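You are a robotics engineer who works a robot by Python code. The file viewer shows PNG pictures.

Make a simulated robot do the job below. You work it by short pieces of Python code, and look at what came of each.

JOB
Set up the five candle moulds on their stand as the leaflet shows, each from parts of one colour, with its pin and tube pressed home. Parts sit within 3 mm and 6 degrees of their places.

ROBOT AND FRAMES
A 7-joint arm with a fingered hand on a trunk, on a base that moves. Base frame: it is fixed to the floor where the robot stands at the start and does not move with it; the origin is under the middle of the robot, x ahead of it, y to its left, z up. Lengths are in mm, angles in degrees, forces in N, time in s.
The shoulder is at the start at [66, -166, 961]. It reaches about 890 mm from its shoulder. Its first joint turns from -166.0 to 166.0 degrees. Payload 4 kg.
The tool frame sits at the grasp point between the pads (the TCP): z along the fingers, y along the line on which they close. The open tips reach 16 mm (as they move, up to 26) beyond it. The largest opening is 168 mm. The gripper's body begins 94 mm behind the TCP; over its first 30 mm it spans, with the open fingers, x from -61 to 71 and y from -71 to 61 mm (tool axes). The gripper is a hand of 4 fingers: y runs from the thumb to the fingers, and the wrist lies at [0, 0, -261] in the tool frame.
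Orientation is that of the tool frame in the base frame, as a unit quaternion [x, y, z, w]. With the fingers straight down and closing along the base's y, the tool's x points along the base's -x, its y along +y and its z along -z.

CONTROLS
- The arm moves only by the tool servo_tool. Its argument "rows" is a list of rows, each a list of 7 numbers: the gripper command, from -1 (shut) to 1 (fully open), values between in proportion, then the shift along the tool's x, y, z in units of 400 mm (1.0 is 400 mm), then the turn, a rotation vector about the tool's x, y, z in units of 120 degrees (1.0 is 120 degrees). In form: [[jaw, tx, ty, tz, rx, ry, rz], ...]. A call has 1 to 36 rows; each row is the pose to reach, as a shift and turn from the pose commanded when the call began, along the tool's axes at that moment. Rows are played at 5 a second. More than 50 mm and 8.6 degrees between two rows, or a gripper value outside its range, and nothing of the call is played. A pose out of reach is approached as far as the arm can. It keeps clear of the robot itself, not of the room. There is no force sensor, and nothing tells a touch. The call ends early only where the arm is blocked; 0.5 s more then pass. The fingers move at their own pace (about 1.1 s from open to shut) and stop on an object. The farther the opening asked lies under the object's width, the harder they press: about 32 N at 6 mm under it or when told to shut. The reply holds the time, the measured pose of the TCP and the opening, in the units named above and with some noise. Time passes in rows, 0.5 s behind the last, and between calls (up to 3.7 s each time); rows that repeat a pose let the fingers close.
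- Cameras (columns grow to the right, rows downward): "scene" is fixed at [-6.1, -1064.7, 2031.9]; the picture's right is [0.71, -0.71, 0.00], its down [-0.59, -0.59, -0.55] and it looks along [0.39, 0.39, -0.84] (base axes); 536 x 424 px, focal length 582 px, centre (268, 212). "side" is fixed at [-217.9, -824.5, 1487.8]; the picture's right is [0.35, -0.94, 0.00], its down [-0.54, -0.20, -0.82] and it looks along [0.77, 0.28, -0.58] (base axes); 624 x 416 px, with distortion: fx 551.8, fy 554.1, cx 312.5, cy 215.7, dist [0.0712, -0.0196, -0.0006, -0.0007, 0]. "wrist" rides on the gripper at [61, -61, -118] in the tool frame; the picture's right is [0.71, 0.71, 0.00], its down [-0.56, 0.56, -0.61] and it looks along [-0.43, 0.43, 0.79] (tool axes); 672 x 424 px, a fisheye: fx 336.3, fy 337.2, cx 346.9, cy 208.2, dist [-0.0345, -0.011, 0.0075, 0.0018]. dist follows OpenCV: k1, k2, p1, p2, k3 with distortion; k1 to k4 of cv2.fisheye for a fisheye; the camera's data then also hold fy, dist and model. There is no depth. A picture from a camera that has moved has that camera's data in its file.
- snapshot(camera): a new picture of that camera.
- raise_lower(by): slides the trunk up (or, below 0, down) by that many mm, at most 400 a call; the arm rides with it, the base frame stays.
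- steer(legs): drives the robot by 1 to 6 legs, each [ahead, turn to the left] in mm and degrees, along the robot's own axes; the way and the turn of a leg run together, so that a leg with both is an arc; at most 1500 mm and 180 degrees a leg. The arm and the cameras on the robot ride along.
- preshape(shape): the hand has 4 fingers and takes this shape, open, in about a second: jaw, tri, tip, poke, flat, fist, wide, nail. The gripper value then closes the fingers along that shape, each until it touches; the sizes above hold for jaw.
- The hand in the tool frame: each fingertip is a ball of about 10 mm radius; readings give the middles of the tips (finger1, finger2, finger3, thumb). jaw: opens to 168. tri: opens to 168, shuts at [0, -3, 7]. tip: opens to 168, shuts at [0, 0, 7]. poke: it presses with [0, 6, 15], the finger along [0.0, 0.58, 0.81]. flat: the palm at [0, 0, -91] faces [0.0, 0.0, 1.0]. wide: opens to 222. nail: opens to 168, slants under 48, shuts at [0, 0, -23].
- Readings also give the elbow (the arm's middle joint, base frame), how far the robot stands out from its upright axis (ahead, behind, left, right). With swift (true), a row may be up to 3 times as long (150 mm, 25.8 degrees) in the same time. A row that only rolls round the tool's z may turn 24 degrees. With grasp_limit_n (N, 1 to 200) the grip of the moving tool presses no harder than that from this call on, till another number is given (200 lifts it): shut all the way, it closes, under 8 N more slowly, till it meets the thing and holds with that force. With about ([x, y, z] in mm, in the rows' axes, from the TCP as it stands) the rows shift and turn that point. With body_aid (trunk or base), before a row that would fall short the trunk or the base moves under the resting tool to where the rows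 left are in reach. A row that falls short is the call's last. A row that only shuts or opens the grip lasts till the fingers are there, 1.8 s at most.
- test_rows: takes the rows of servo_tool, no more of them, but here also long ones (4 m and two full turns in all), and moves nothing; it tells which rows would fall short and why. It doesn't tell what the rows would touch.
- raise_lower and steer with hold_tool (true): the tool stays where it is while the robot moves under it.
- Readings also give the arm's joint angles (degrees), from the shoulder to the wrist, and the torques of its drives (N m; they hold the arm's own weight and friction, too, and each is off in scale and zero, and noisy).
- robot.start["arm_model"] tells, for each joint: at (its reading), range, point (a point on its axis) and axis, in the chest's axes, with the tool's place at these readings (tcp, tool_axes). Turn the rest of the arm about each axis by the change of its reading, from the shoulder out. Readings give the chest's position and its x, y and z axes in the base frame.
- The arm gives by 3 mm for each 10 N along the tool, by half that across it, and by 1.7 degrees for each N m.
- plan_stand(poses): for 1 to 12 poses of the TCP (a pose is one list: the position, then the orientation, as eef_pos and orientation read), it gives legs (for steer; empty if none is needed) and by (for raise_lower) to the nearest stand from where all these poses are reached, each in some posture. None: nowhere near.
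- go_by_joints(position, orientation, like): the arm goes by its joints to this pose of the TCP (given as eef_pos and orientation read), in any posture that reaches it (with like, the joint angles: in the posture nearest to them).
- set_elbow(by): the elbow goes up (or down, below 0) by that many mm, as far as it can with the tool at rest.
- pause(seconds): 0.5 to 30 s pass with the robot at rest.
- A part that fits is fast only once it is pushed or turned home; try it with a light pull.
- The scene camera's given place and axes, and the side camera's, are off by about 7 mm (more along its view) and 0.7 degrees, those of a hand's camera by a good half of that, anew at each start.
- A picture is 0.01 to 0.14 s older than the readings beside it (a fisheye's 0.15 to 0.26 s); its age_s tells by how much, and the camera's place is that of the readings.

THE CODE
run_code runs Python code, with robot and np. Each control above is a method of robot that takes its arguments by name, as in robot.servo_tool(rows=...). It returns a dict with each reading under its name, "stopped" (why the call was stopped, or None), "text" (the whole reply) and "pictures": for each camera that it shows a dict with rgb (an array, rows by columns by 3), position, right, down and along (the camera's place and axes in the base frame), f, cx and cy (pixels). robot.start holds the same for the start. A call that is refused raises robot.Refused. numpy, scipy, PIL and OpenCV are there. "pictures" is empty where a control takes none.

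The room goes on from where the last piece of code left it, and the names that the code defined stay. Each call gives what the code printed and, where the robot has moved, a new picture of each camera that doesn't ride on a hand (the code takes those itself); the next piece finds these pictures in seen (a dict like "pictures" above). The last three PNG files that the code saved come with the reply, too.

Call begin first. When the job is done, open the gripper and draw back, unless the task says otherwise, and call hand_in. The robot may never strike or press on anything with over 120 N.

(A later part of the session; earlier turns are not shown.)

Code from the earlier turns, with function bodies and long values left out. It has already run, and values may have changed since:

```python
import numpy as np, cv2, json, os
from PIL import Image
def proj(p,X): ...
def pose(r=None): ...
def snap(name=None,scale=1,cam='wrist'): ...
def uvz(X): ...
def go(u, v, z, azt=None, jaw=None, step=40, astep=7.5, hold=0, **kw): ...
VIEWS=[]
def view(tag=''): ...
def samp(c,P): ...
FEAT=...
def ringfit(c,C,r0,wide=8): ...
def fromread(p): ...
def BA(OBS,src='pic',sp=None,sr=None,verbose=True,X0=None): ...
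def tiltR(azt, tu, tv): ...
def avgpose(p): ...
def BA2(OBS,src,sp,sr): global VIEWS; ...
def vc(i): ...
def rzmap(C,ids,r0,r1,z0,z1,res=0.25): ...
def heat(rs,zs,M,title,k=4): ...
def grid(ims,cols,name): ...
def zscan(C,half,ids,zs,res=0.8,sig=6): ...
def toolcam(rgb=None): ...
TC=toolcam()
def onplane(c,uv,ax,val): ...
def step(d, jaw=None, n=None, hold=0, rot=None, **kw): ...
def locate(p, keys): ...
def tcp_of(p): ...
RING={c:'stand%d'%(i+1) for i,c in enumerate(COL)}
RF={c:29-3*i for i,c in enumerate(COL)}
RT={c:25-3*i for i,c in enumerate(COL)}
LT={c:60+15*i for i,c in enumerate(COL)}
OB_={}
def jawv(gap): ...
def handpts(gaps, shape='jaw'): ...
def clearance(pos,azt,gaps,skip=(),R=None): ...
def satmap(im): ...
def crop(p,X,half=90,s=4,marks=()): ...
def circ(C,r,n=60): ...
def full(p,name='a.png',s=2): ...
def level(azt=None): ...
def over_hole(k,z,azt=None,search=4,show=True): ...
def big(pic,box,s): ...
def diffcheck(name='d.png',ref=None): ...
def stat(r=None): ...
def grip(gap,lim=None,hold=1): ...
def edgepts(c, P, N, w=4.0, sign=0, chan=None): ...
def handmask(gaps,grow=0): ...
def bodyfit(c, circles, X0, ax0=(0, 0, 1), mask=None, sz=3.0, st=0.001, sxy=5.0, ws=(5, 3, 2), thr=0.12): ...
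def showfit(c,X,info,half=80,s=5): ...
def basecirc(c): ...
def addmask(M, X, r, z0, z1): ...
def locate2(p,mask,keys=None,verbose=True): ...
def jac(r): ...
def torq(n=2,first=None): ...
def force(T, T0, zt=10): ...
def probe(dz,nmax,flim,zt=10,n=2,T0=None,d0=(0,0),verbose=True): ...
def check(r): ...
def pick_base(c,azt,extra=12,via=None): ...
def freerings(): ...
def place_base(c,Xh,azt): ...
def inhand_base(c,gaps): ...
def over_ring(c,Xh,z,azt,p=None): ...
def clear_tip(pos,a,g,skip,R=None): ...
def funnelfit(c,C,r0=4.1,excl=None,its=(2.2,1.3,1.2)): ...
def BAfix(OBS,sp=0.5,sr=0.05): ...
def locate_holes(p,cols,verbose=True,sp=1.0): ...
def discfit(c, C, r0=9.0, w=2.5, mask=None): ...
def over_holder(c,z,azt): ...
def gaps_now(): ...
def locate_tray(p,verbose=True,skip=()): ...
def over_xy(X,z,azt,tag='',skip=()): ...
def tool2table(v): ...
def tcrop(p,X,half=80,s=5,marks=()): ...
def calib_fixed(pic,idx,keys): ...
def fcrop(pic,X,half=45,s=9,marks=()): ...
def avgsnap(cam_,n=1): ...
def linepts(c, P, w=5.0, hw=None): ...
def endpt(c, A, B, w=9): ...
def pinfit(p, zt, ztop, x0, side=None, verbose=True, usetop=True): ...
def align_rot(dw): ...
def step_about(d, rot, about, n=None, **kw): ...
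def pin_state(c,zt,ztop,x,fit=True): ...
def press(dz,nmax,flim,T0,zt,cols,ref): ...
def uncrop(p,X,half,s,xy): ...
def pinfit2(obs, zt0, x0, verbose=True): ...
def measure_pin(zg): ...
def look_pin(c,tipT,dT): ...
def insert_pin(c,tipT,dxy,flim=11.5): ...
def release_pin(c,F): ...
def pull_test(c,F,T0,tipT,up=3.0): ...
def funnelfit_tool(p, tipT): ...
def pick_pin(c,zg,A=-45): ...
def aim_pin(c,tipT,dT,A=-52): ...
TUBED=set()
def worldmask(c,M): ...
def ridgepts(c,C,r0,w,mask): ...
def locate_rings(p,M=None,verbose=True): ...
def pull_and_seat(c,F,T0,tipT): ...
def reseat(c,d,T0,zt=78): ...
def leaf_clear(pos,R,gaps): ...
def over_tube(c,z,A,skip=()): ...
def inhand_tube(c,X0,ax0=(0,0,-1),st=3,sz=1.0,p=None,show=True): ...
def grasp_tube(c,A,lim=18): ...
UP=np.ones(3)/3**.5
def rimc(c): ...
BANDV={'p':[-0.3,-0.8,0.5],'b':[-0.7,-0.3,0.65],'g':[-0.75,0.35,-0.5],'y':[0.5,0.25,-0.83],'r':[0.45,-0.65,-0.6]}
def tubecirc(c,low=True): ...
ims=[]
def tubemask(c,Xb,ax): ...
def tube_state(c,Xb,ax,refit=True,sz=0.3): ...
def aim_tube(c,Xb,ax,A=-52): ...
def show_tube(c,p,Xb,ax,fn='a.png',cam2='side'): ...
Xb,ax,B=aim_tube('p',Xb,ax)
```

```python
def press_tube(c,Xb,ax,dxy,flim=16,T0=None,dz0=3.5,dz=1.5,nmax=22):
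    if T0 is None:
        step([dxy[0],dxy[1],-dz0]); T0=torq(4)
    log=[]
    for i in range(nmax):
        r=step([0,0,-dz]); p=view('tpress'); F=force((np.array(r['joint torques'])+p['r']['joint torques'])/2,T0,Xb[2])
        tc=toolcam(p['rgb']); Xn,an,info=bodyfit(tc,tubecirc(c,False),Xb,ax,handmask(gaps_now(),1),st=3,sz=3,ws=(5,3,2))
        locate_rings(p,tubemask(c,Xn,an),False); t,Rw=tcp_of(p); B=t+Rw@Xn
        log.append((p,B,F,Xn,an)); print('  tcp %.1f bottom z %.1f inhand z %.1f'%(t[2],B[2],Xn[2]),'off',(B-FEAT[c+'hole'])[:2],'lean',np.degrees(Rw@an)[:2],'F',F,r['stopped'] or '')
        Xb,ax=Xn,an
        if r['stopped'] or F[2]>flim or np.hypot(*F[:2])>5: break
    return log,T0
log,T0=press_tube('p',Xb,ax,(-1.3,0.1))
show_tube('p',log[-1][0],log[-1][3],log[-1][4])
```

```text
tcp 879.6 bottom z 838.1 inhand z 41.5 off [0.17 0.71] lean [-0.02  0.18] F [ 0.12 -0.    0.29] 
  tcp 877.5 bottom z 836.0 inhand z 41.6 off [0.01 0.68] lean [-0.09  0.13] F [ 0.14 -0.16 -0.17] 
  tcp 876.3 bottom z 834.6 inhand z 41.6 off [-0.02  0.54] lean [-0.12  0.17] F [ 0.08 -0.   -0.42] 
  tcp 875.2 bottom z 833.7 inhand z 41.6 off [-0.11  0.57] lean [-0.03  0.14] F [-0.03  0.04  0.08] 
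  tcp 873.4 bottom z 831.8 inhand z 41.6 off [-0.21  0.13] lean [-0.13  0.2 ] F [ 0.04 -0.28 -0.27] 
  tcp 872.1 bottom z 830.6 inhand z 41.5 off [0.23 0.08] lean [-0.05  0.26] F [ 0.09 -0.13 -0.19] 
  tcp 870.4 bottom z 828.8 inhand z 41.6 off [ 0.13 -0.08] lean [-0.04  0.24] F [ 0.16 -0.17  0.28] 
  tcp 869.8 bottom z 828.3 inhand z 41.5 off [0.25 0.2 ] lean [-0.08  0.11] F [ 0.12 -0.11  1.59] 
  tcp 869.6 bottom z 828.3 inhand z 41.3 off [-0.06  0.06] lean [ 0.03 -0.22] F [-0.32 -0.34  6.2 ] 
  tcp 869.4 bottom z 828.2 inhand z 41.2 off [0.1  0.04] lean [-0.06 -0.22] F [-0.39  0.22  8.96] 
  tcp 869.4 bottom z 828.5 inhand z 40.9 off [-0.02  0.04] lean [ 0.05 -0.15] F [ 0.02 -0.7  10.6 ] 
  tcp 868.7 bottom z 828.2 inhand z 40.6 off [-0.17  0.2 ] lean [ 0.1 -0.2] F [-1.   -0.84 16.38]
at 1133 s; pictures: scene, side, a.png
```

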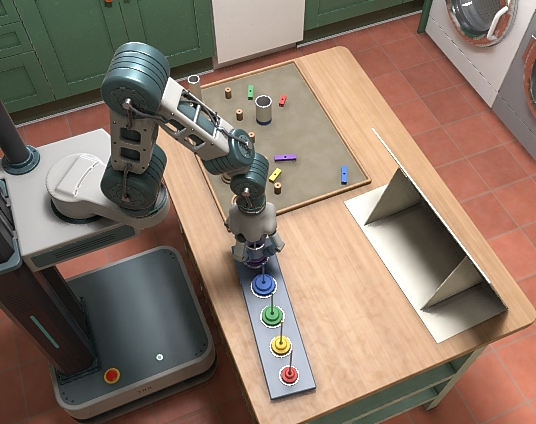

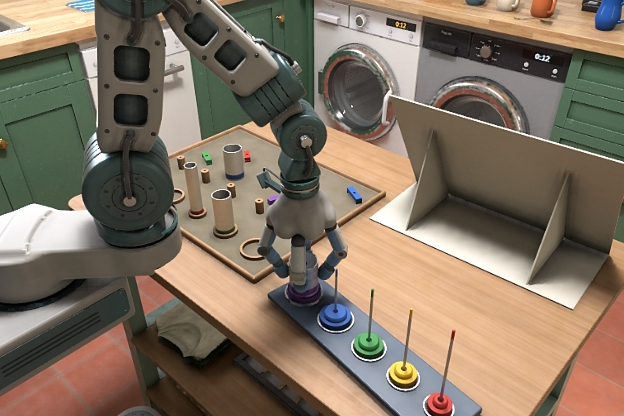

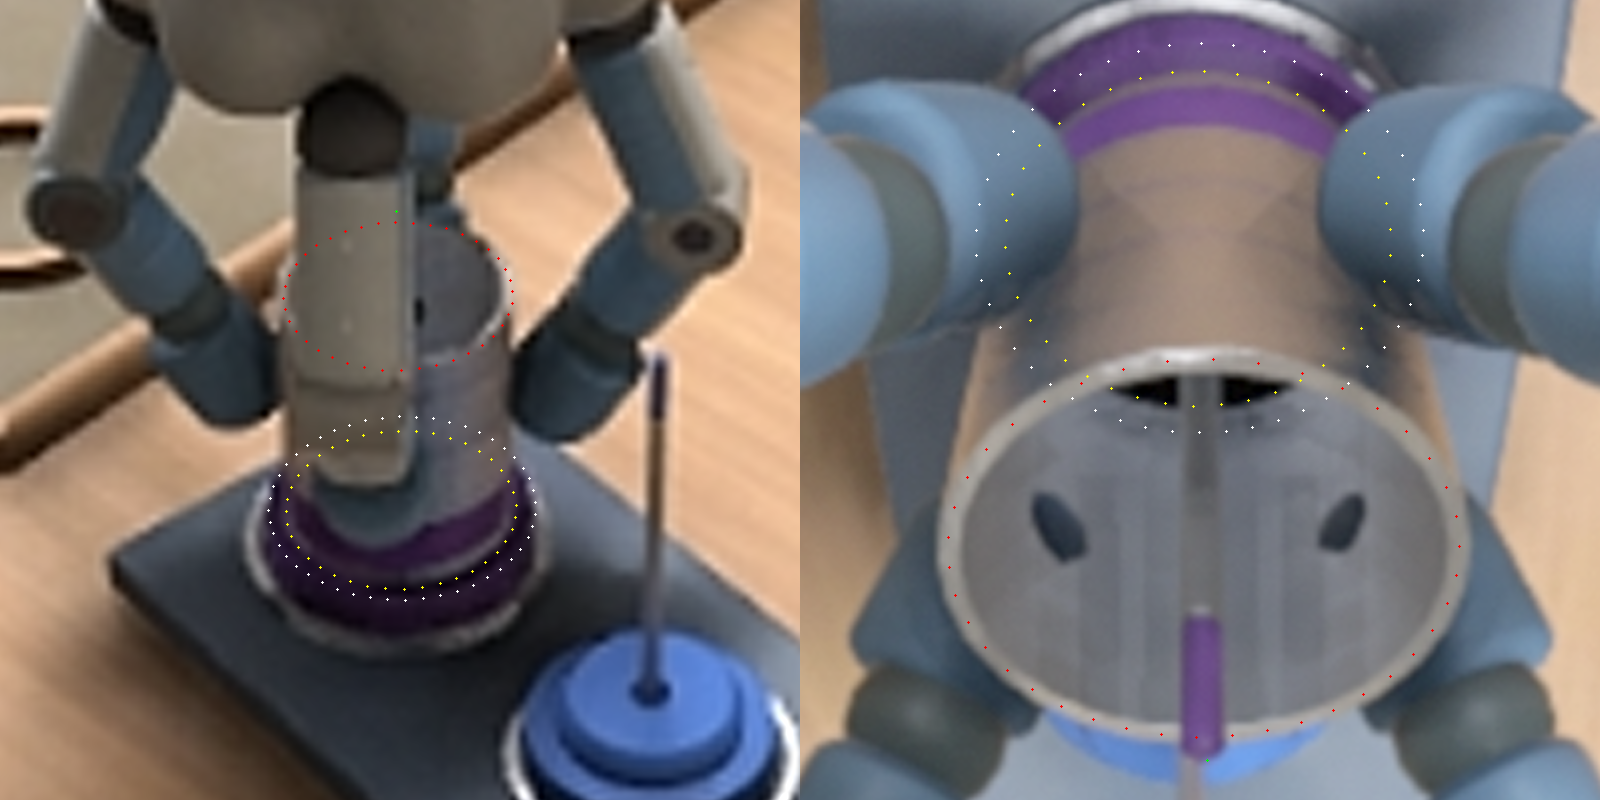

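```python
def pull_tube(c,log,T0):
    p,B,F,Xb,ax=log[-1]; step([0,0,0.40*F[2]]); res=[]
    for dz in (0,2.2,2.2):
        if dz: step([0,0,dz])
        p,Xb,ax,B,Rw=tube_state(c,Xb,ax,sz=3); res.append(p); print('   F',force(torq(1),T0,Xb[2]))
    grid([tcrop(x,Xb+ax*LT[c]*0.6,105,3) for x in res],3,'c.png'); return Xb,ax,B
Xb,ax,B=pull_tube('p',log,T0)
```

```text
in hand: bottom lat/rad/z 0.24 1.24 41.5 lean lat/rad -0.32 0.18 [(76, 89, -0.12), (30, 34, 0.1), (15, 15, -0.16), (20, 20, 0.29)]
  locate {'1': 20, '2': 0, '3': 17, '4': 16, '5': 12} mad 0.13 dp [ 0.58 -0.72 -0.01]
 bottom - hole [-0.62 -0.05] z 828.4 lean [-0.08  0.7 ]
   F [0.52 0.06 1.51]
 in hand: bottom lat/rad/z 0.08 1.34 41.5 lean lat/rad -0.49 0.35 [(78, 88, -0.09), (25, 34, 0.15), (15, 15, -0.23), (20, 20, 0.21)]
  locate {'1': 21, '2': 0, '3': 13, '4': 18, '5': 17} mad 0.10 dp [ 0.2  -0.47 -0.1 ]
 bottom - hole [-0.95 -0.28] z 830.1 lean [0.18 0.87]
   F [-0.01 -0.13  0.06]
 in hand: bottom lat/rad/z 0.07 1.36 41.5 lean lat/rad -0.52 0.33 [(74, 86, -0.05), (27, 34, 0.13), (15, 15, -0.18), (20, 20, 0.2)]
  locate {'1': 18, '2': 0, '3': 13, '4': 13, '5': 12} mad 0.11 dp [-0.23 -0.2  -0.22]
 bottom - hole [-1.15 -0.28] z 831.5 lean [0.2  0.87]
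   F [-0.01  0.02 -0.02]
at 1137 s; pictures: scene, side, c.png
```

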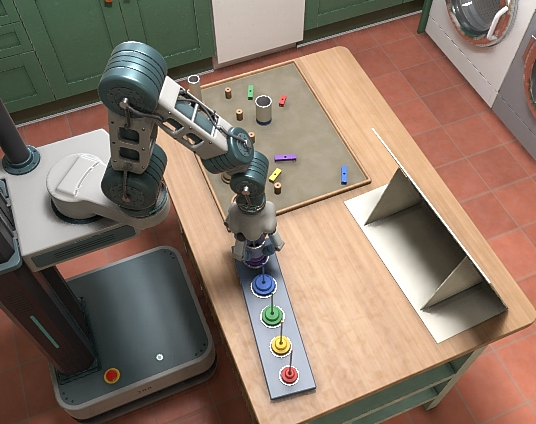

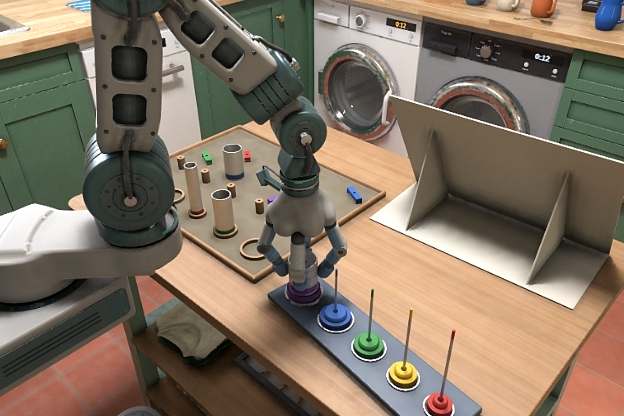

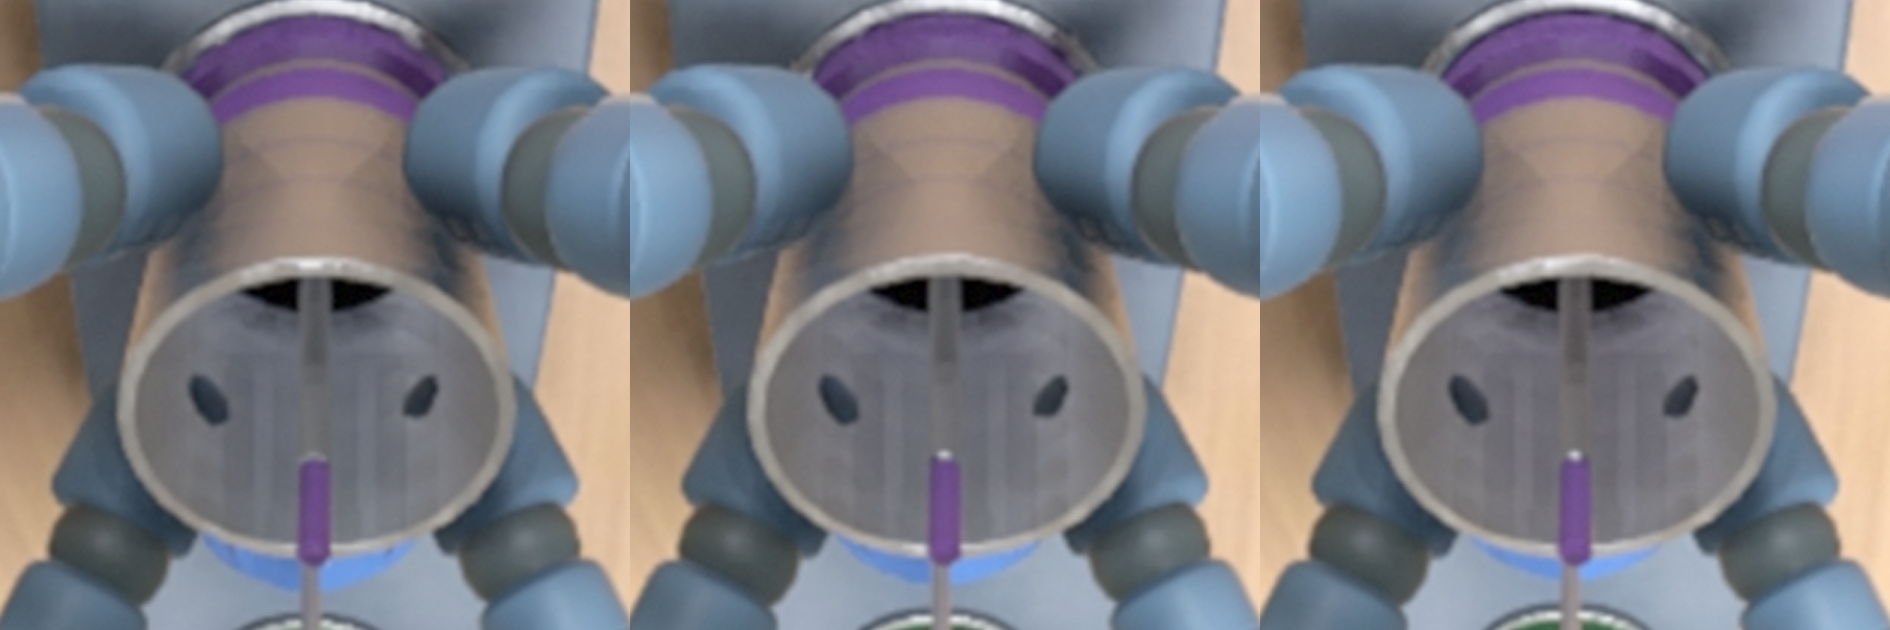

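```python
def seat_tube(c,Xb,ax,B,T0):
    T=FEAT[RING[c]]; d=(T-B)[:2]; d=d if np.linalg.norm(d)>0.4 else d*0
    step([d[0],d[1],-0.5]); tot,F,_=probe(1.2,9,2.5,zt=Xb[2],T0=T0,verbose=False); print('down',tot,F)
    p,Xb,ax,B,Rw=tube_state(c,Xb,ax,sz=3); print('off ring',(B-T)[:2]); return Xb,ax,B,F
def release_tube(c,B,F):
    FEAT[c+'hole'][:2]=B[:2]; step([0,0,0.3*F[2]]); grip(2*RT[c]-12,3,hold=0); grip(2*RT[c]+16); TUBED.add(c)
    OB_[c+'tubeS']=(*B[:2],RT[c],829+LT[c]); top=850.5+LT[c]; t=uvz(pose()[0]); check(step([0,0,top+22-t[2]],n=4))
    p=view('tubechk'); locate_rings(p); cm=vc(p)
    X,a,info=bodyfit(cm,tubecirc(c),[B[0],B[1],828.6],(0,0,1),worldmask0(cm),sz=2,st=3); print('placed',X-FEAT[RING[c]]*[1,1,0],'lean',np.degrees(a[:2]),info['n'])
    Image.fromarray(showfit(cm,X+a*LT[c]*0.7,info,90,4)).save('b.png'); return X,a
def worldmask0(cm): return handmask(gaps_now(),1)
Xb,ax,B,F=seat_tube('p',Xb,ax,B,T0)
if np.linalg.norm((B-FEAT['stand1'])[:2])<1.3 and B[2]<829.3: X,a=release_tube('p',B,F)
```

```text
down 4.8 [ 0.3  -0.51  2.84]
 in hand: bottom lat/rad/z 0.25 1.06 41.5 lean lat/rad -0.29 -0.29 [(74, 87, -0.09), (27, 34, 0.15), (15, 15, -0.18), (20, 20, 0.25)]
  locate {'1': 17, '2': 0, '3': 17, '4': 13, '5': 14} mad 0.14 dp [ 0.17 -0.25 -0.08]
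 bottom - hole [ 0.39 -0.69] z 828.3 lean [-0.08  0.14]
off ring [ 1.06 -0.4 ]
  z 869.9 gap 44.9 tips [[30.9, -0.4, 6.1], [0.4, 33.3, 7.1], [-31.4, -0.1, 6.6], [-0.1, -30.6, 7.2]] tq [-6.81, -4.38, -0.47, 0.26] 
  z 870.5 gap 65.9 tips [[42.3, 0.7, 6.0], [-0.4, 42.4, 6.8], [-43.8, -0.3, 5.7], [-0.3, -41.6, 7.0]] tq [-7.21, -5.0, 0.07, 0.06] 
  locate {'1': 41, '2': 13, '3': 14, '4': 10, '5': 16} mad 0.12 dp [-0.28 -0.26 -1.1 ]
placed [  1.02  -0.19 827.64] lean [ 0.04 -0.21] [(90, 90, -0.05), (29, 32, 0.16), (36, 37, -0.23), (21, 23, 0.49)]
at 1148 s; pictures: scene, side, b.png
```

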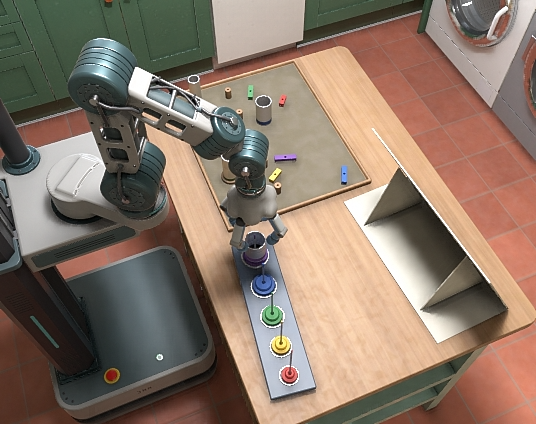

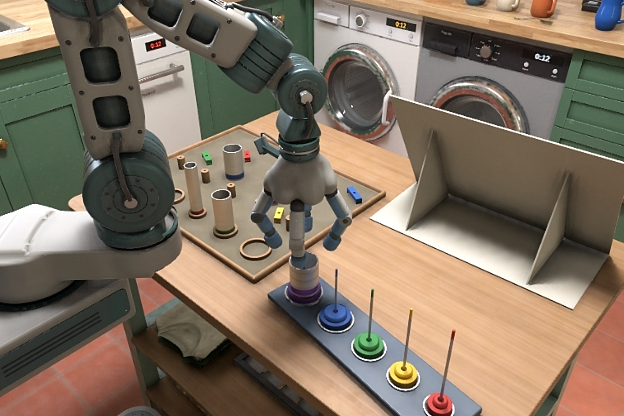

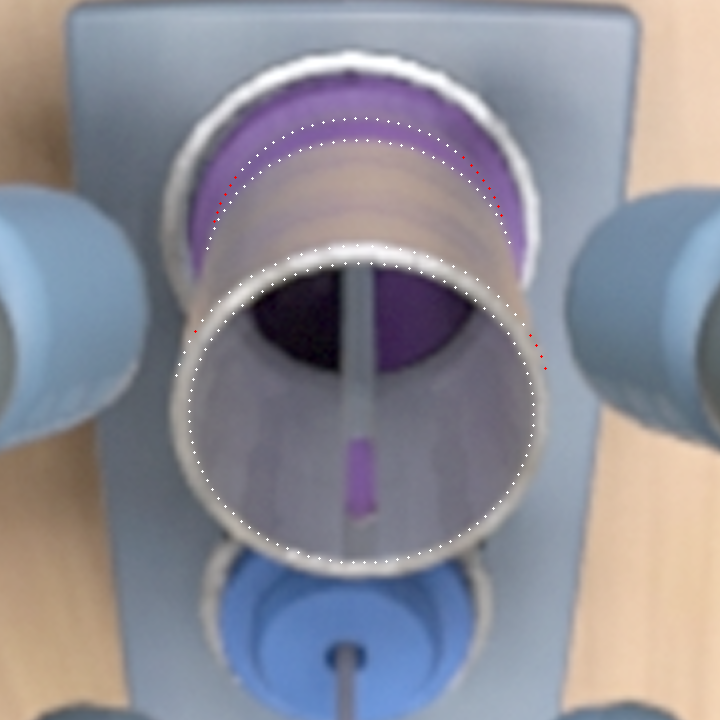

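```python
def over_tube(c,z,A,skip=()):
    k=c+'tube top_'; p=view('tube'); n=locate_tray(p,skip=[c+'tube',k,*skip]); cm=vc(p); X0=FEAT[k].copy(); X0[2]=806
    cs=tubecirc(c,c in 'pb')
    X,ax,info=bodyfit(cm,cs,X0,(0,0,1),handmask(gaps_now(),1),sz=0.05,st=1e-3,ws=(8,5,3,2)); t,Rw=tcp_of(p)
    rot=level(A); d=np.array([X[0],X[1],z])-t; print(' tube at',X,info['n'],'tcp',t,'need',d,'rot',rot)
    if info['n'][0][0]>0.5*info['n'][0][1]>10: FEAT[k][:2]=X[:2]
    return p,X,d,rot,info
def fetch_tube(c,A=-52):
    X=FEAT[c+'tube top_']; t=uvz(pose()[0]); check(step([0,0,1010-t[2]],n=3,jaw=jawv(2*RT[c]+16)))
    if t[1]<-400: check(go(t[0]+60,-330,1010,A))
    check(go(X[0],X[1],1010,A)); check(step([0,0,806+LT[c]+45-1010],n=4))
    return grasp_tube(c,A)
Xb,ax=fetch_tube('b')
```

```text
tray ['pbar', 'phol', 'ghol', 'rbar'] dp [ 0.48  0.34 -0.61] max res px 0.2
 tube at [826.31  65.95 805.99] [(66, 77, 0.28), (24, 29, -0.01), (31, 34, 0.09), (33, 36, 0.01)] tcp [825.34  65.63 925.84] need [  0.96   0.32 -34.84] rot [-0.03 -0.07  0.09]
  tray ['pbar', 'btub', 'rbar'] dp [ 0.37  1.19 -0.67] max res px 2.6
 tube at [826.25  66.27 805.98] [(53, 80, 0.16), (24, 35, 0.21), (33, 36, 0.34), (34, 36, 0.32)] tcp [825.82  66.2  890.86] need [  0.43   0.07 -33.36] rot [-0.04 -0.07  0.09]
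  tray ['pbar', 'ybar', 'yhol', 'rbar'] dp [ 0.24  0.51 -0.43] max res px 0.2
 tube at [826.12  65.38 805.04] [(81, 89, 0.05), (32, 36, -0.06), (30, 32, -0.23), (32, 32, 0.12)] tcp [827.46  66.94 857.52] need [-1.34 -1.56 -0.02] rot [-0.06 -0.06 -0.44]
  z 858.1 gap 50.0 tips [[33.6, 0.4, 7.2], [0.1, 34.3, 6.9], [-34.1, 0.8, 4.9], [0.1, -34.5, 7.0]] tq [-12.92, -5.64, 0.0, 0.06] 
  z 858.0 gap 40.0 tips [[29.1, -0.3, 6.5], [-0.2, 27.8, 6.7], [-27.0, 0.4, 6.6], [-0.3, -28.2, 6.1]] tq [-12.94, -5.67, 0.03, 0.06] 
[-0.03  0.1  -0.02]
[ 0.1   0.01 -0.37]
[ 0.07 -0.09 -0.54]
  z 889.5 gap 40.4 tips [[29.1, -0.3, 6.5], [0.1, 28.5, 5.5], [-27.0, 0.4, 6.6], [-0.3, -28.2, 6.1]] tq [-12.5, -6.39, 0.04, 0.09] 
 in hand: bottom lat/rad/z 0.17 -0.31 51.5 lean lat/rad -0.49 -0.29 [(82, 90, 0.04), (31, 36, -0.11), (19, 19, 0.17), (25, 25, 0.03)]
at 1165 s; pictures: scene, side, a.png
```

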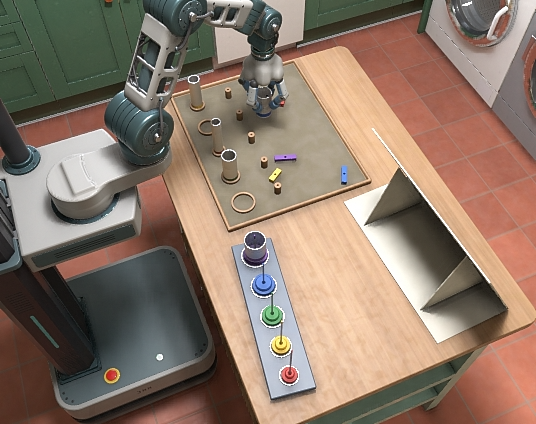

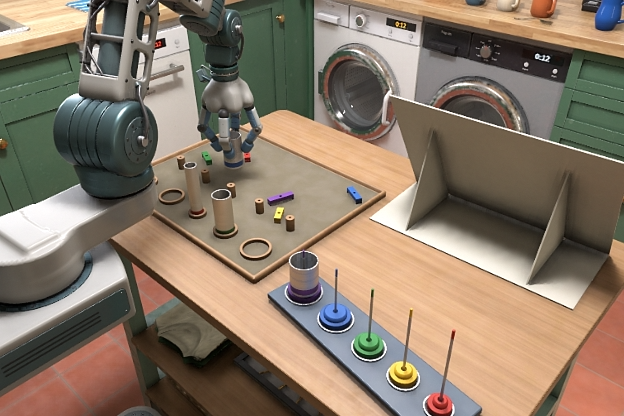

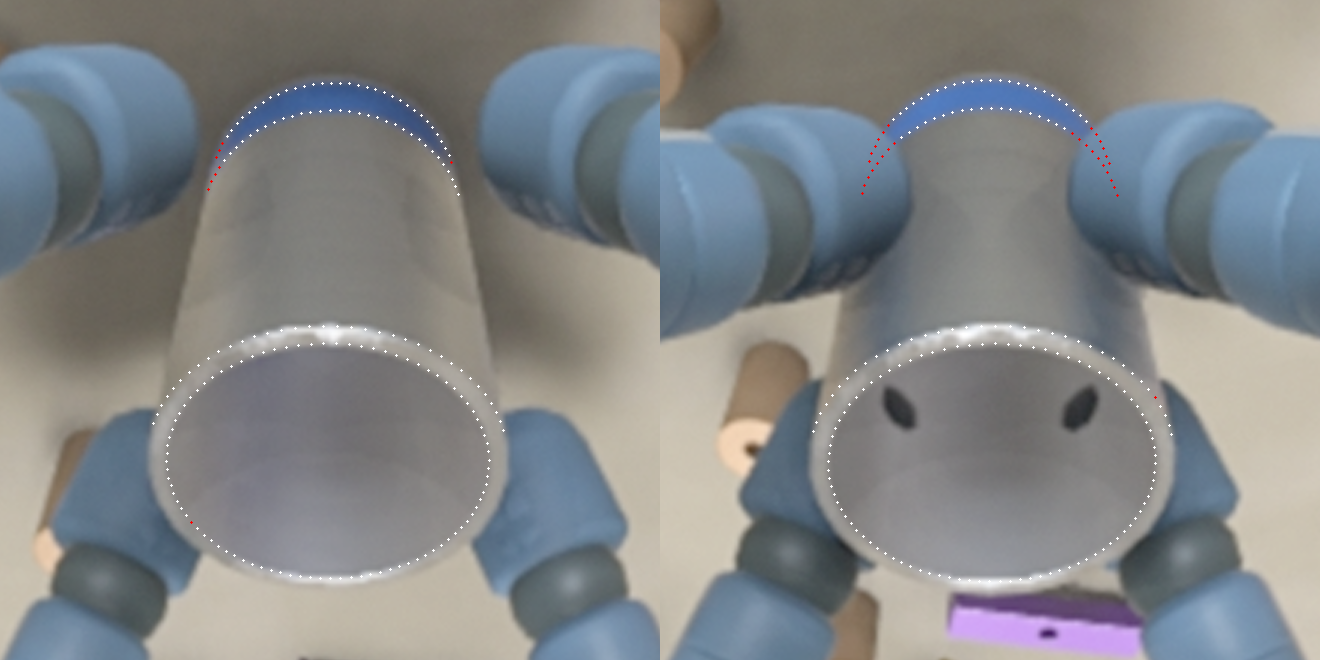

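```python
c='b'
Xb,ax,B=aim_tube(c,Xb,ax); d=(FEAT[c+'hole']-B)[:2]
assert np.linalg.norm(d)<2.5
log,T0=press_tube(c,Xb,ax,d if np.linalg.norm(d)>0.5 else (0,0))
if log[-1][1][2]<829.5 and log[-1][2][2]>15: Xb,ax,B=pull_tube(c,log,T0)
```

```text
in hand: bottom lat/rad/z 0.61 0.12 51.5 lean lat/rad -0.13 0.15 [(83, 90, -0.19), (28, 34, 0.08), (20, 20, -0.31), (23, 25, 0.25)]
  locate {'1': 0, '2': 40, '3': 0, '4': 0, '5': 0} mad 0.08 dp [-0.06 -0.13 -0.18]
 bottom - hole [ 1.13 -0.42] z 949.6 lean [0.28 0.27]
 in hand: bottom lat/rad/z 0.57 0.27 51.5 lean lat/rad -0.19 0.28 [(84, 90, -0.25), (25, 34, 0.09), (19, 19, -0.4), (24, 25, 0.31)]
  locate {'1': 0, '2': 45, '3': 0, '4': 0, '5': 0} mad 0.04 dp [ 0.57 -0.77 -0.03]
 bottom - hole [ 0.57 -0.29] z 932.3 lean [-0.29  0.16]
 in hand: bottom lat/rad/z 0.63 0.24 51.5 lean lat/rad -0.17 0.15 [(82, 90, -0.22), (28, 34, 0.18), (17, 20, -0.47), (23, 25, 0.21)]
  locate {'1': 0, '2': 32, '3': 0, '4': 0, '5': 16} mad 0.13 dp [ 0.64 -0.12 -0.06]
 bottom - hole [-0.61  0.07] z 865.5 lean [ 0.24 -0.28]
 in hand: bottom lat/rad/z 0.54 0.31 51.5 lean lat/rad -0.21 0.18 [(83, 90, -0.22), (25, 33, 0.15), (15, 19, -0.71), (24, 25, 0.29)]
  locate {'1': 0, '2': 13, '3': 0, '4': 12, '5': 18} mad 0.10 dp [-0.92  0.36 -0.37]
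 bottom - hole [-0.23  0.03] z 842.5 lean [-0.1  -0.19]
  tcp 889.3 bottom z 838.3 inhand z 51.0 off [0.24 1.1 ] lean [-0.11 -0.5 ] F [ 0.07  0.01 -0.92] 
  tcp 888.1 bottom z 837.2 inhand z 51.0 off [0.42 1.23] lean [-0.02 -0.52] F [ 0.07 -0.01 -0.29] 
  tcp 886.7 bottom z 835.7 inhand z 51.0 off [0.58 1.14] lean [-0.16 -0.49] F [-0.04 -0.09 -0.08] 
  tcp 885.0 bottom z 834.1 inhand z 50.9 off [0.51 0.84] lean [-0.1  -0.45] F [-0.   -0.04 -0.05] 
  tcp 883.3 bottom z 832.3 inhand z 51.0 off [0.78 0.81] lean [-0.19 -0.53] F [-0.04  0.02 -0.11] 
  tcp 882.1 bottom z 831.2 inhand z 51.0 off [0.84 0.51] lean [-0.2  -0.53] F [-0.02  0.   -0.59] 
  tcp 880.2 bottom z 829.3 inhand z 50.9 off [-0.31  0.83] lean [-0.34 -0.35] F [ 0.08 -0.14 -0.88] 
  tcp 878.6 bottom z 827.7 inhand z 50.9 off [-0.1  0.5] lean [-0.29 -0.41] F [ 0.06  0.   -0.47] 
  tcp 878.8 bottom z 828.1 inhand z 50.7 off [-0.14  0.62] lean [-0.05 -0.38] F [-0.06 -0.02  2.91] 
  tcp 878.3 bottom z 827.9 inhand z 50.4 off [0.01 0.44] lean [ 0.01 -0.21] F [-0.9  -0.85  7.65] 
  tcp 878.2 bottom z 828.0 inhand z 50.2 off [-0.11  0.47] lean [-0.03 -0.33] F [-0.65  0.24 10.16] 
  tcp 877.8 bottom z 828.0 inhand z 49.8 off [-0.08  0.48] lean [-0.02 -0.39] F [-0.67  0.35 12.57] 
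  tcp 877.6 bottom z 828.0 inhand z 49.6 off [0.18 0.52] lean [-0.09 -0.43] F [-0.77  0.79 15.71] 
  tcp 877.0 bottom z 828.0 inhand z 49.1 off [0.22 0.37] lean [ 0.13 -0.47] F [-1.09  1.1  21.04] 
 in hand: bottom lat/rad/z 0.13 0.25 50.1 lean lat/rad -0.50 0.28 [(83, 88, -0.01), (22, 31, 0.13), (13, 18, -0.71), (24, 24, 0.39)]
  locate {'1': 0, '2': 0, '3': 0, '4': 16, '5': 15} mad 0.14 dp [-0.14  0.15 -0.98]
 bottom - hole [0.48 0.37] z 828.3 lean [ 0.09 -0.01]
   F [-0.14 -0.33  0.18]
 in hand: bottom lat/rad/z 0.21 0.17 50.2 lean lat/rad -0.50 0.16 [(83, 88, -0.02), (25, 32, 0.11), (16, 18, -0.6), (23, 24, 0.36)]
  locate {'1': 0, '2': 0, '3': 0, '4': 16, '5': 15} mad 0.09 dp [-1.52  0.36 -0.42]
 bottom - hole [0.4  0.27] z 830.0 lean [ 0.04 -0.22]
   F [-0.09 -0.24 -0.2 ]
 in hand: bottom lat/rad/z 0.09 0.05 50.2 lean lat/rad -0.57 0.05 [(83, 89, -0.02), (24, 32, 0.01), (16, 18, -0.55), (23, 24, 0.39)]
  locate {'1': 0, '2': 19, '3': 0, '4': 18, '5': 20} mad 0.15 dp [-0.36 -0.53  0.14]
 bottom - hole [0.45 0.14] z 831.8 lean [ 0.18 -0.36]
   F [-0.06  0.03 -0.18]
at 1200 s; pictures: scene, side, a.png, c.png
```

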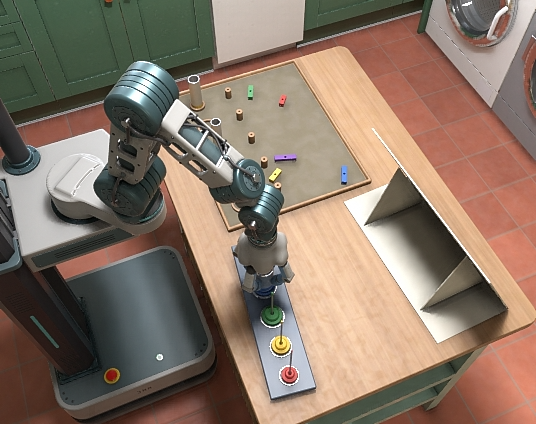

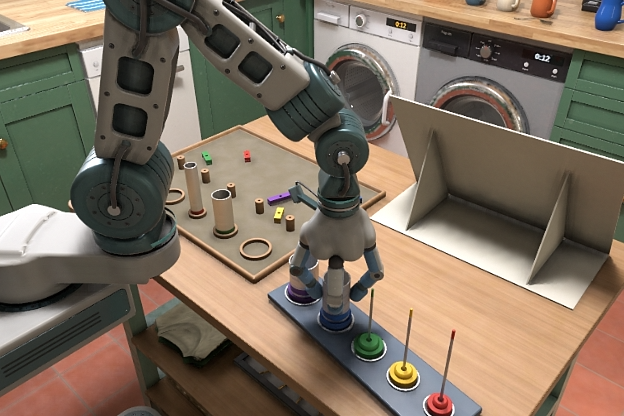

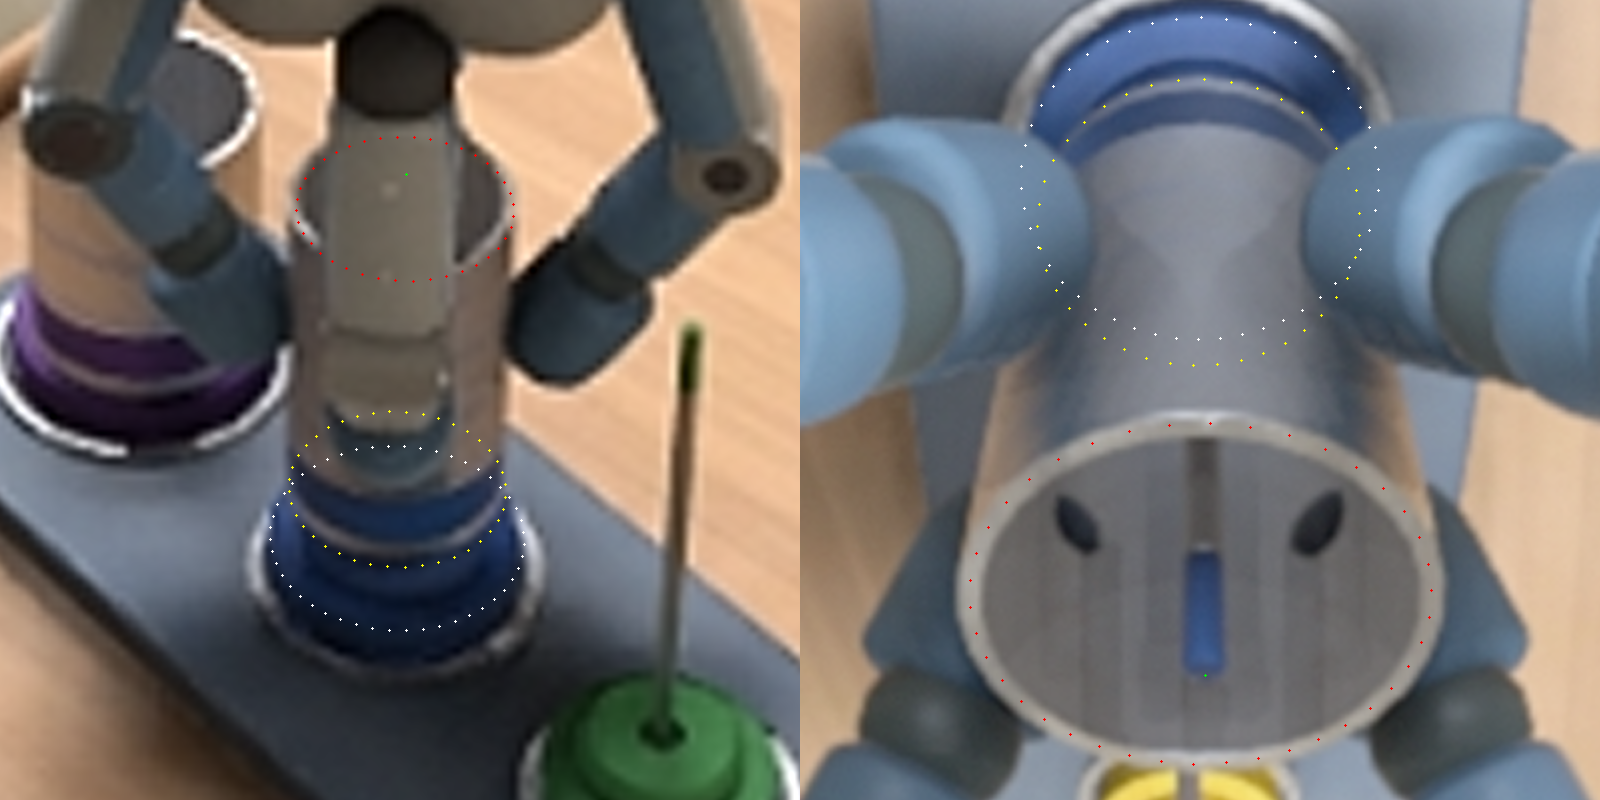

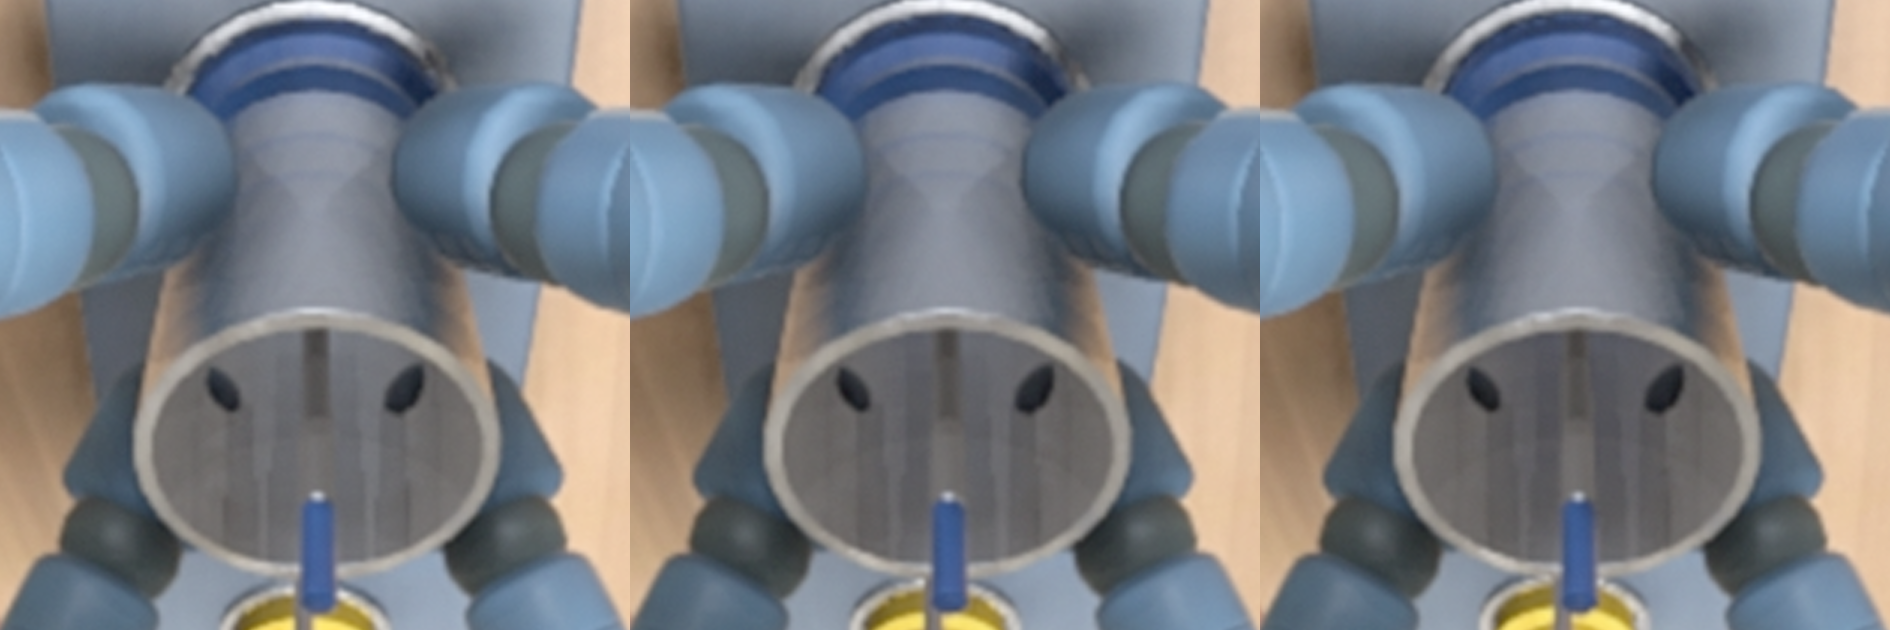

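```python
Xb,ax,B,F=seat_tube(c,Xb,ax,B,T0)
assert np.linalg.norm((B-FEAT[RING[c]])[:2])<1.4 and B[2]<829.3
X,a=release_tube(c,B,F)
Xb,ax=fetch_tube('g')
```

```text
down 4.8 [-0.32  0.39  2.83]
 in hand: bottom lat/rad/z 0.15 0.22 50.1 lean lat/rad -0.49 0.19 [(83, 89, -0.04), (23, 32, 0.09), (14, 18, -0.76), (24, 24, 0.36)]
  locate {'1': 0, '2': 13, '3': 0, '4': 16, '5': 12} mad 0.13 dp [ 0.06 -0.45 -0.04]
 bottom - hole [-0.14  0.05] z 828.1 lean [ 0.06 -0.12]
off ring [-0.13  0.63]
  z 878.7 gap 40.3 tips [[28.8, -0.3, 6.3], [-0.3, 27.6, 7.4], [-27.8, 0.0, 5.7], [0.1, -28.9, 5.5]] tq [-8.28, -5.05, -0.04, 0.13] 
  z 878.1 gap 60.1 tips [[39.1, 0.0, 7.4], [-0.1, 39.8, 7.2], [-38.9, -0.5, 5.8], [0.1, -39.7, 7.7]] tq [-9.2, -5.29, 0.03, 0.06] 
  locate {'1': 0, '2': 49, '3': 0, '4': 21, '5': 18} mad 0.07 dp [-0.12 -1.28  0.27]
placed [ -0.13   0.76 828.51] lean [-0.11 -0.12] [(86, 90, -0.06), (28, 32, 0.24), (36, 36, -0.23), (22, 25, 0.6)]
  tray ['pbar'] dp [ 0.06  0.5  -0.11] max res px 0.2
 tube at [669.66 -86.89 806.  ] [(83, 84, -0.13), (27, 32, 0.5), (34, 36, -0.28)] tcp [669.62 -86.86 943.35] need [  0.04  -0.02 -37.35] rot [-0.11 -0.13  0.02]
  tray ['pbar'] dp [-0.4   0.78 -0.69] max res px 0.3
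 tube at [669.67 -86.88 806.  ] [(68, 73, 0.05), (19, 31, 0.53), (34, 36, -0.32)] tcp [669.79 -86.76 904.97] need [ -0.12  -0.12 -38.47] rot [-0.13 -0.04 -0.  ]
  tray ['pbar'] dp [ 0.    0.54 -0.23] max res px 0.2
 tube at [669.49 -86.7  806.01] [(73, 84, 0.08), (24, 34, 0.11), (29, 30, -0.34)] tcp [669.07 -87.29 866.44] need [0.42 0.59 0.06] rot [-0.1  -0.08  0.  ]
  z 867.9 gap 43.6 tips [[29.7, 0.2, 5.7], [-0.3, 30.7, 6.4], [-31.0, -0.1, 6.1], [0.6, -30.6, 7.2]] tq [-7.08, -4.57, 0.03, 0.04] 
  z 867.8 gap 35.1 tips [[25.2, 0.0, 6.3], [-0.4, 25.5, 6.2], [-26.8, 0.5, 6.8], [0.2, -24.0, 5.4]] tq [-6.83, -4.82, 0.03, 0.04] 
[-0.09  0.04  0.25]
[-0.04  0.14 -0.16]
[ 0.05 -0.07 -1.91]
  z 899.4 gap 34.0 tips [[25.2, 0.0, 6.3], [0.2, 24.9, 5.5], [-26.8, 0.5, 6.8], [0.0, -25.2, 6.5]] tq [-6.68, -5.7, -0.06, 0.06] 
 in hand: bottom lat/rad/z -0.24 0.68 60.0 lean lat/rad -0.36 -0.39 [(75, 84, 0.11), (25, 36, -0.26), (22, 22, -0.33), (26, 29, 0.36)]
at 1226 s; pictures: scene, side, b.png, a.png
```

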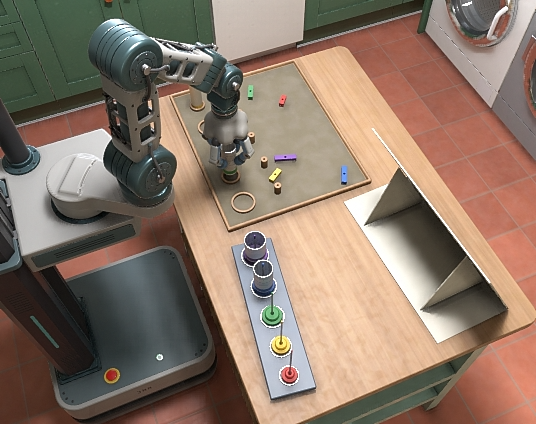

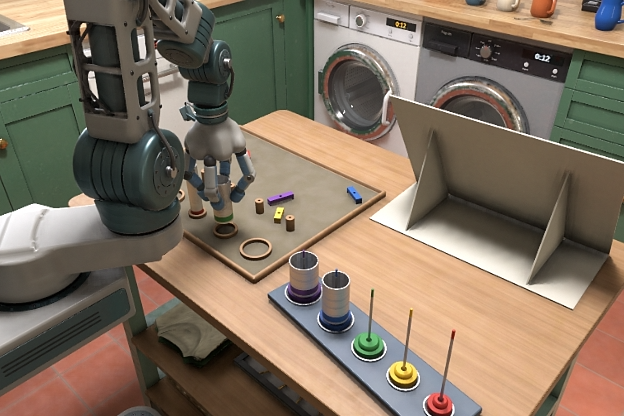

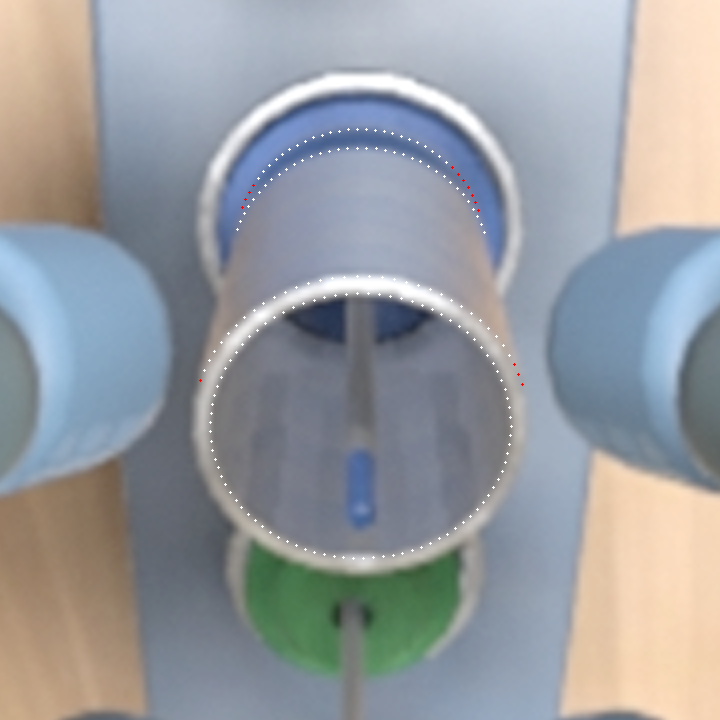

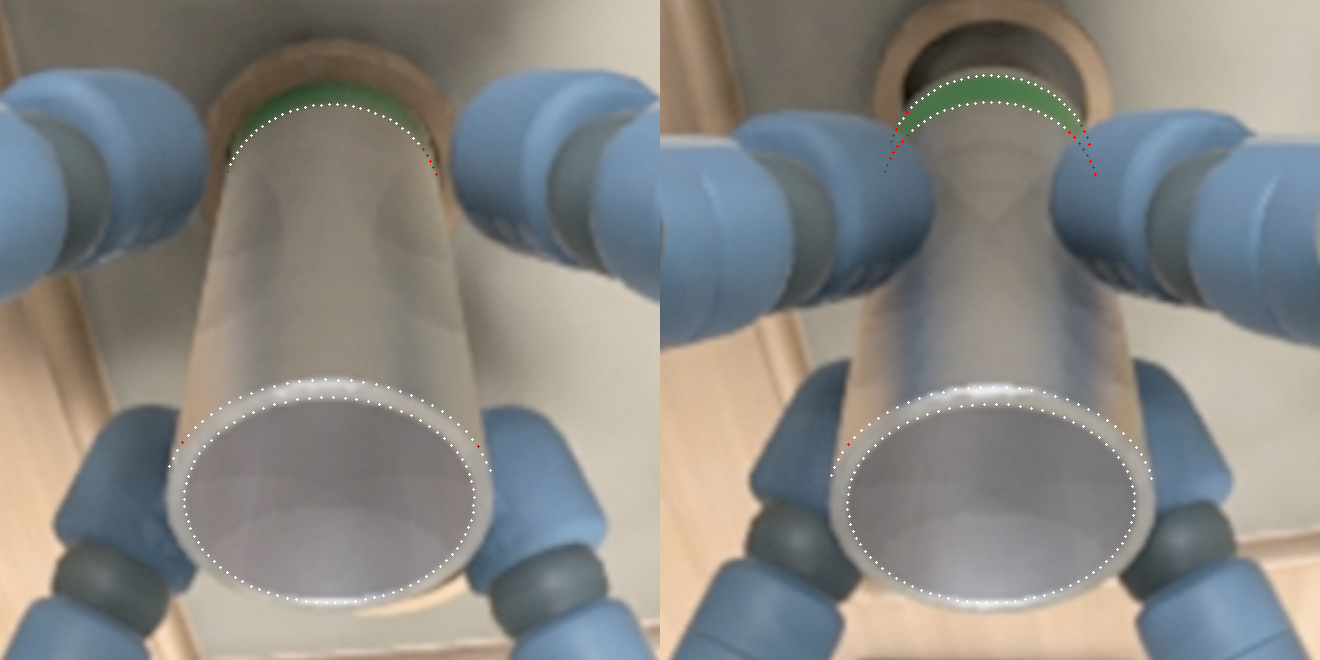

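```python
c='g'
Xb,ax,B=aim_tube(c,Xb,ax); d=(FEAT[c+'hole']-B)[:2]
assert np.linalg.norm(d)<2.5
log,T0=press_tube(c,Xb,ax,d if np.linalg.norm(d)>0.5 else (0,0))
if log[-1][1][2]<829.5 and log[-1][2][2]>15: Xb,ax,B=pull_tube(c,log,T0)
```

```text
in hand: bottom lat/rad/z 0.18 0.93 60.0 lean lat/rad -0.26 -0.13 [(76, 84, -0.2), (21, 32, 0.15), (22, 22, -0.47), (28, 30, 0.31)]
  locate {'1': 0, '2': 0, '3': 35, '4': 0, '5': 0} mad 0.08 dp [-0.22  0.03 -0.09]
 bottom - hole [ 0.16 -2.25] z 961.7 lean [0.21 0.09]
 in hand: bottom lat/rad/z 0.29 0.82 60.0 lean lat/rad -0.09 -0.31 [(71, 84, -0.24), (22, 34, 0.03), (22, 22, -0.44), (27, 30, 0.32)]
  locate {'1': 0, '2': 0, '3': 36, '4': 0, '5': 0} mad 0.07 dp [-0.21 -0.12 -0.09]
 bottom - hole [-0.1   0.32] z 949.3 lean [ 0.04 -0.07]
 in hand: bottom lat/rad/z 0.26 0.87 60.0 lean lat/rad -0.07 -0.32 [(77, 84, -0.26), (22, 31, 0.08), (18, 22, -0.57), (23, 30, 0.39)]
  locate {'1': 0, '2': 0, '3': 24, '4': 0, '5': 0} mad 0.08 dp [-0.6  -0.15  0.02]
 bottom - hole [0.9  0.12] z 864.4 lean [ 0.06 -0.09]
 in hand: bottom lat/rad/z 0.29 0.84 60.0 lean lat/rad -0.01 -0.31 [(80, 84, -0.25), (26, 33, 0.13), (19, 22, -0.63), (23, 30, 0.35)]
  locate {'1': 0, '2': 0, '3': 17, '4': 0, '5': 0} mad 0.07 dp [-0.46  0.15 -0.08]
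 bottom - hole [-0.61  0.17] z 842.1 lean [-0.03 -0.04]
  tcp 897.4 bottom z 838.0 inhand z 59.4 off [-0.32  0.07] lean [0.19 0.03] F [ 0.01 -0.04  0.42] 
  tcp 896.5 bottom z 837.2 inhand z 59.3 off [-0.24  0.04] lean [0.18 0.02] F [0.01 0.13 0.3 ] 
  tcp 895.4 bottom z 836.1 inhand z 59.4 off [0.09 1.24] lean [0.2  0.08] F [-0.24 -0.15  0.41] 
  tcp 892.9 bottom z 833.6 inhand z 59.4 off [0.52 0.64] lean [-0.37  0.6 ] F [-0.03  0.02  0.6 ] 
  tcp 892.0 bottom z 832.7 inhand z 59.3 off [0.58 0.5 ] lean [-0.23  0.44] F [ 0.02 -0.02 -0.02] 
  no rings seen
  tcp 890.7 bottom z 831.4 inhand z 59.3 off [ 0.9  -0.18] lean [-0.22  0.46] F [-0.16  0.06  0.12] 
  tcp 889.2 bottom z 829.9 inhand z 59.3 off [ 0.93 -0.02] lean [-0.22  0.49] F [ 0.1  -0.06 -0.08] 
  tcp 887.2 bottom z 827.9 inhand z 59.3 off [0.72 0.14] lean [-0.17  0.38] F [-0.02 -0.04  0.39] 
  tcp 887.0 bottom z 828.0 inhand z 59.1 off [0.3  0.43] lean [-0.09  0.04] F [-0.55 -0.83  5.48] 
  tcp 886.9 bottom z 828.0 inhand z 58.8 off [0.35 0.37] lean [-0.08 -0.15] F [-0.49 -0.25  7.58] 
  tcp 887.0 bottom z 828.2 inhand z 58.7 off [0.3  0.32] lean [ 0.04 -0.14] F [-0.93 -0.67  9.87] 
  tcp 886.7 bottom z 828.2 inhand z 58.5 off [0.44 0.29] lean [ 0.15 -0.34] F [-0.89  0.47 14.44] 
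  tcp 887.0 bottom z 828.6 inhand z 58.3 off [0.64 0.31] lean [ 0.12 -0.31] F [-0.69  0.03 16.89] 
 in hand: bottom lat/rad/z 0.21 0.51 59.2 lean lat/rad -0.11 -0.25 [(79, 83, -0.03), (23, 34, 0.33), (20, 22, -0.49), (26, 30, 0.34)]
  no rings seen
 bottom - hole [ 0.54 -0.79] z 828.6 lean [ 0.08 -0.03]
   F [-0.09  0.08  2.38]
 in hand: bottom lat/rad/z 0.48 0.72 59.3 lean lat/rad 0.13 0.01 [(78, 82, -0.03), (22, 33, 0.21), (21, 22, -0.43), (25, 29, 0.41)]
  no rings seen
 bottom - hole [ 0.38 -1.64] z 829.7 lean [-0.16  0.3 ]
   F [-0.01  0.02  0.71]
 in hand: bottom lat/rad/z 0.46 0.73 59.3 lean lat/rad 0.12 0.00 [(77, 83, -0.05), (22, 34, 0.17), (19, 22, -0.44), (26, 29, 0.37)]
  locate {'1': 0, '2': 0, '3': 11, '4': 0, '5': 0} mad 0.19 dp [ 0.06  0.33 -0.03]
 bottom - hole [ 1.39 -0.12] z 831.3 lean [-0.1   0.27]
   F [-0.11 -0.18 -0.06]
at 1261 s; pictures: scene, side, a.png, c.png
```

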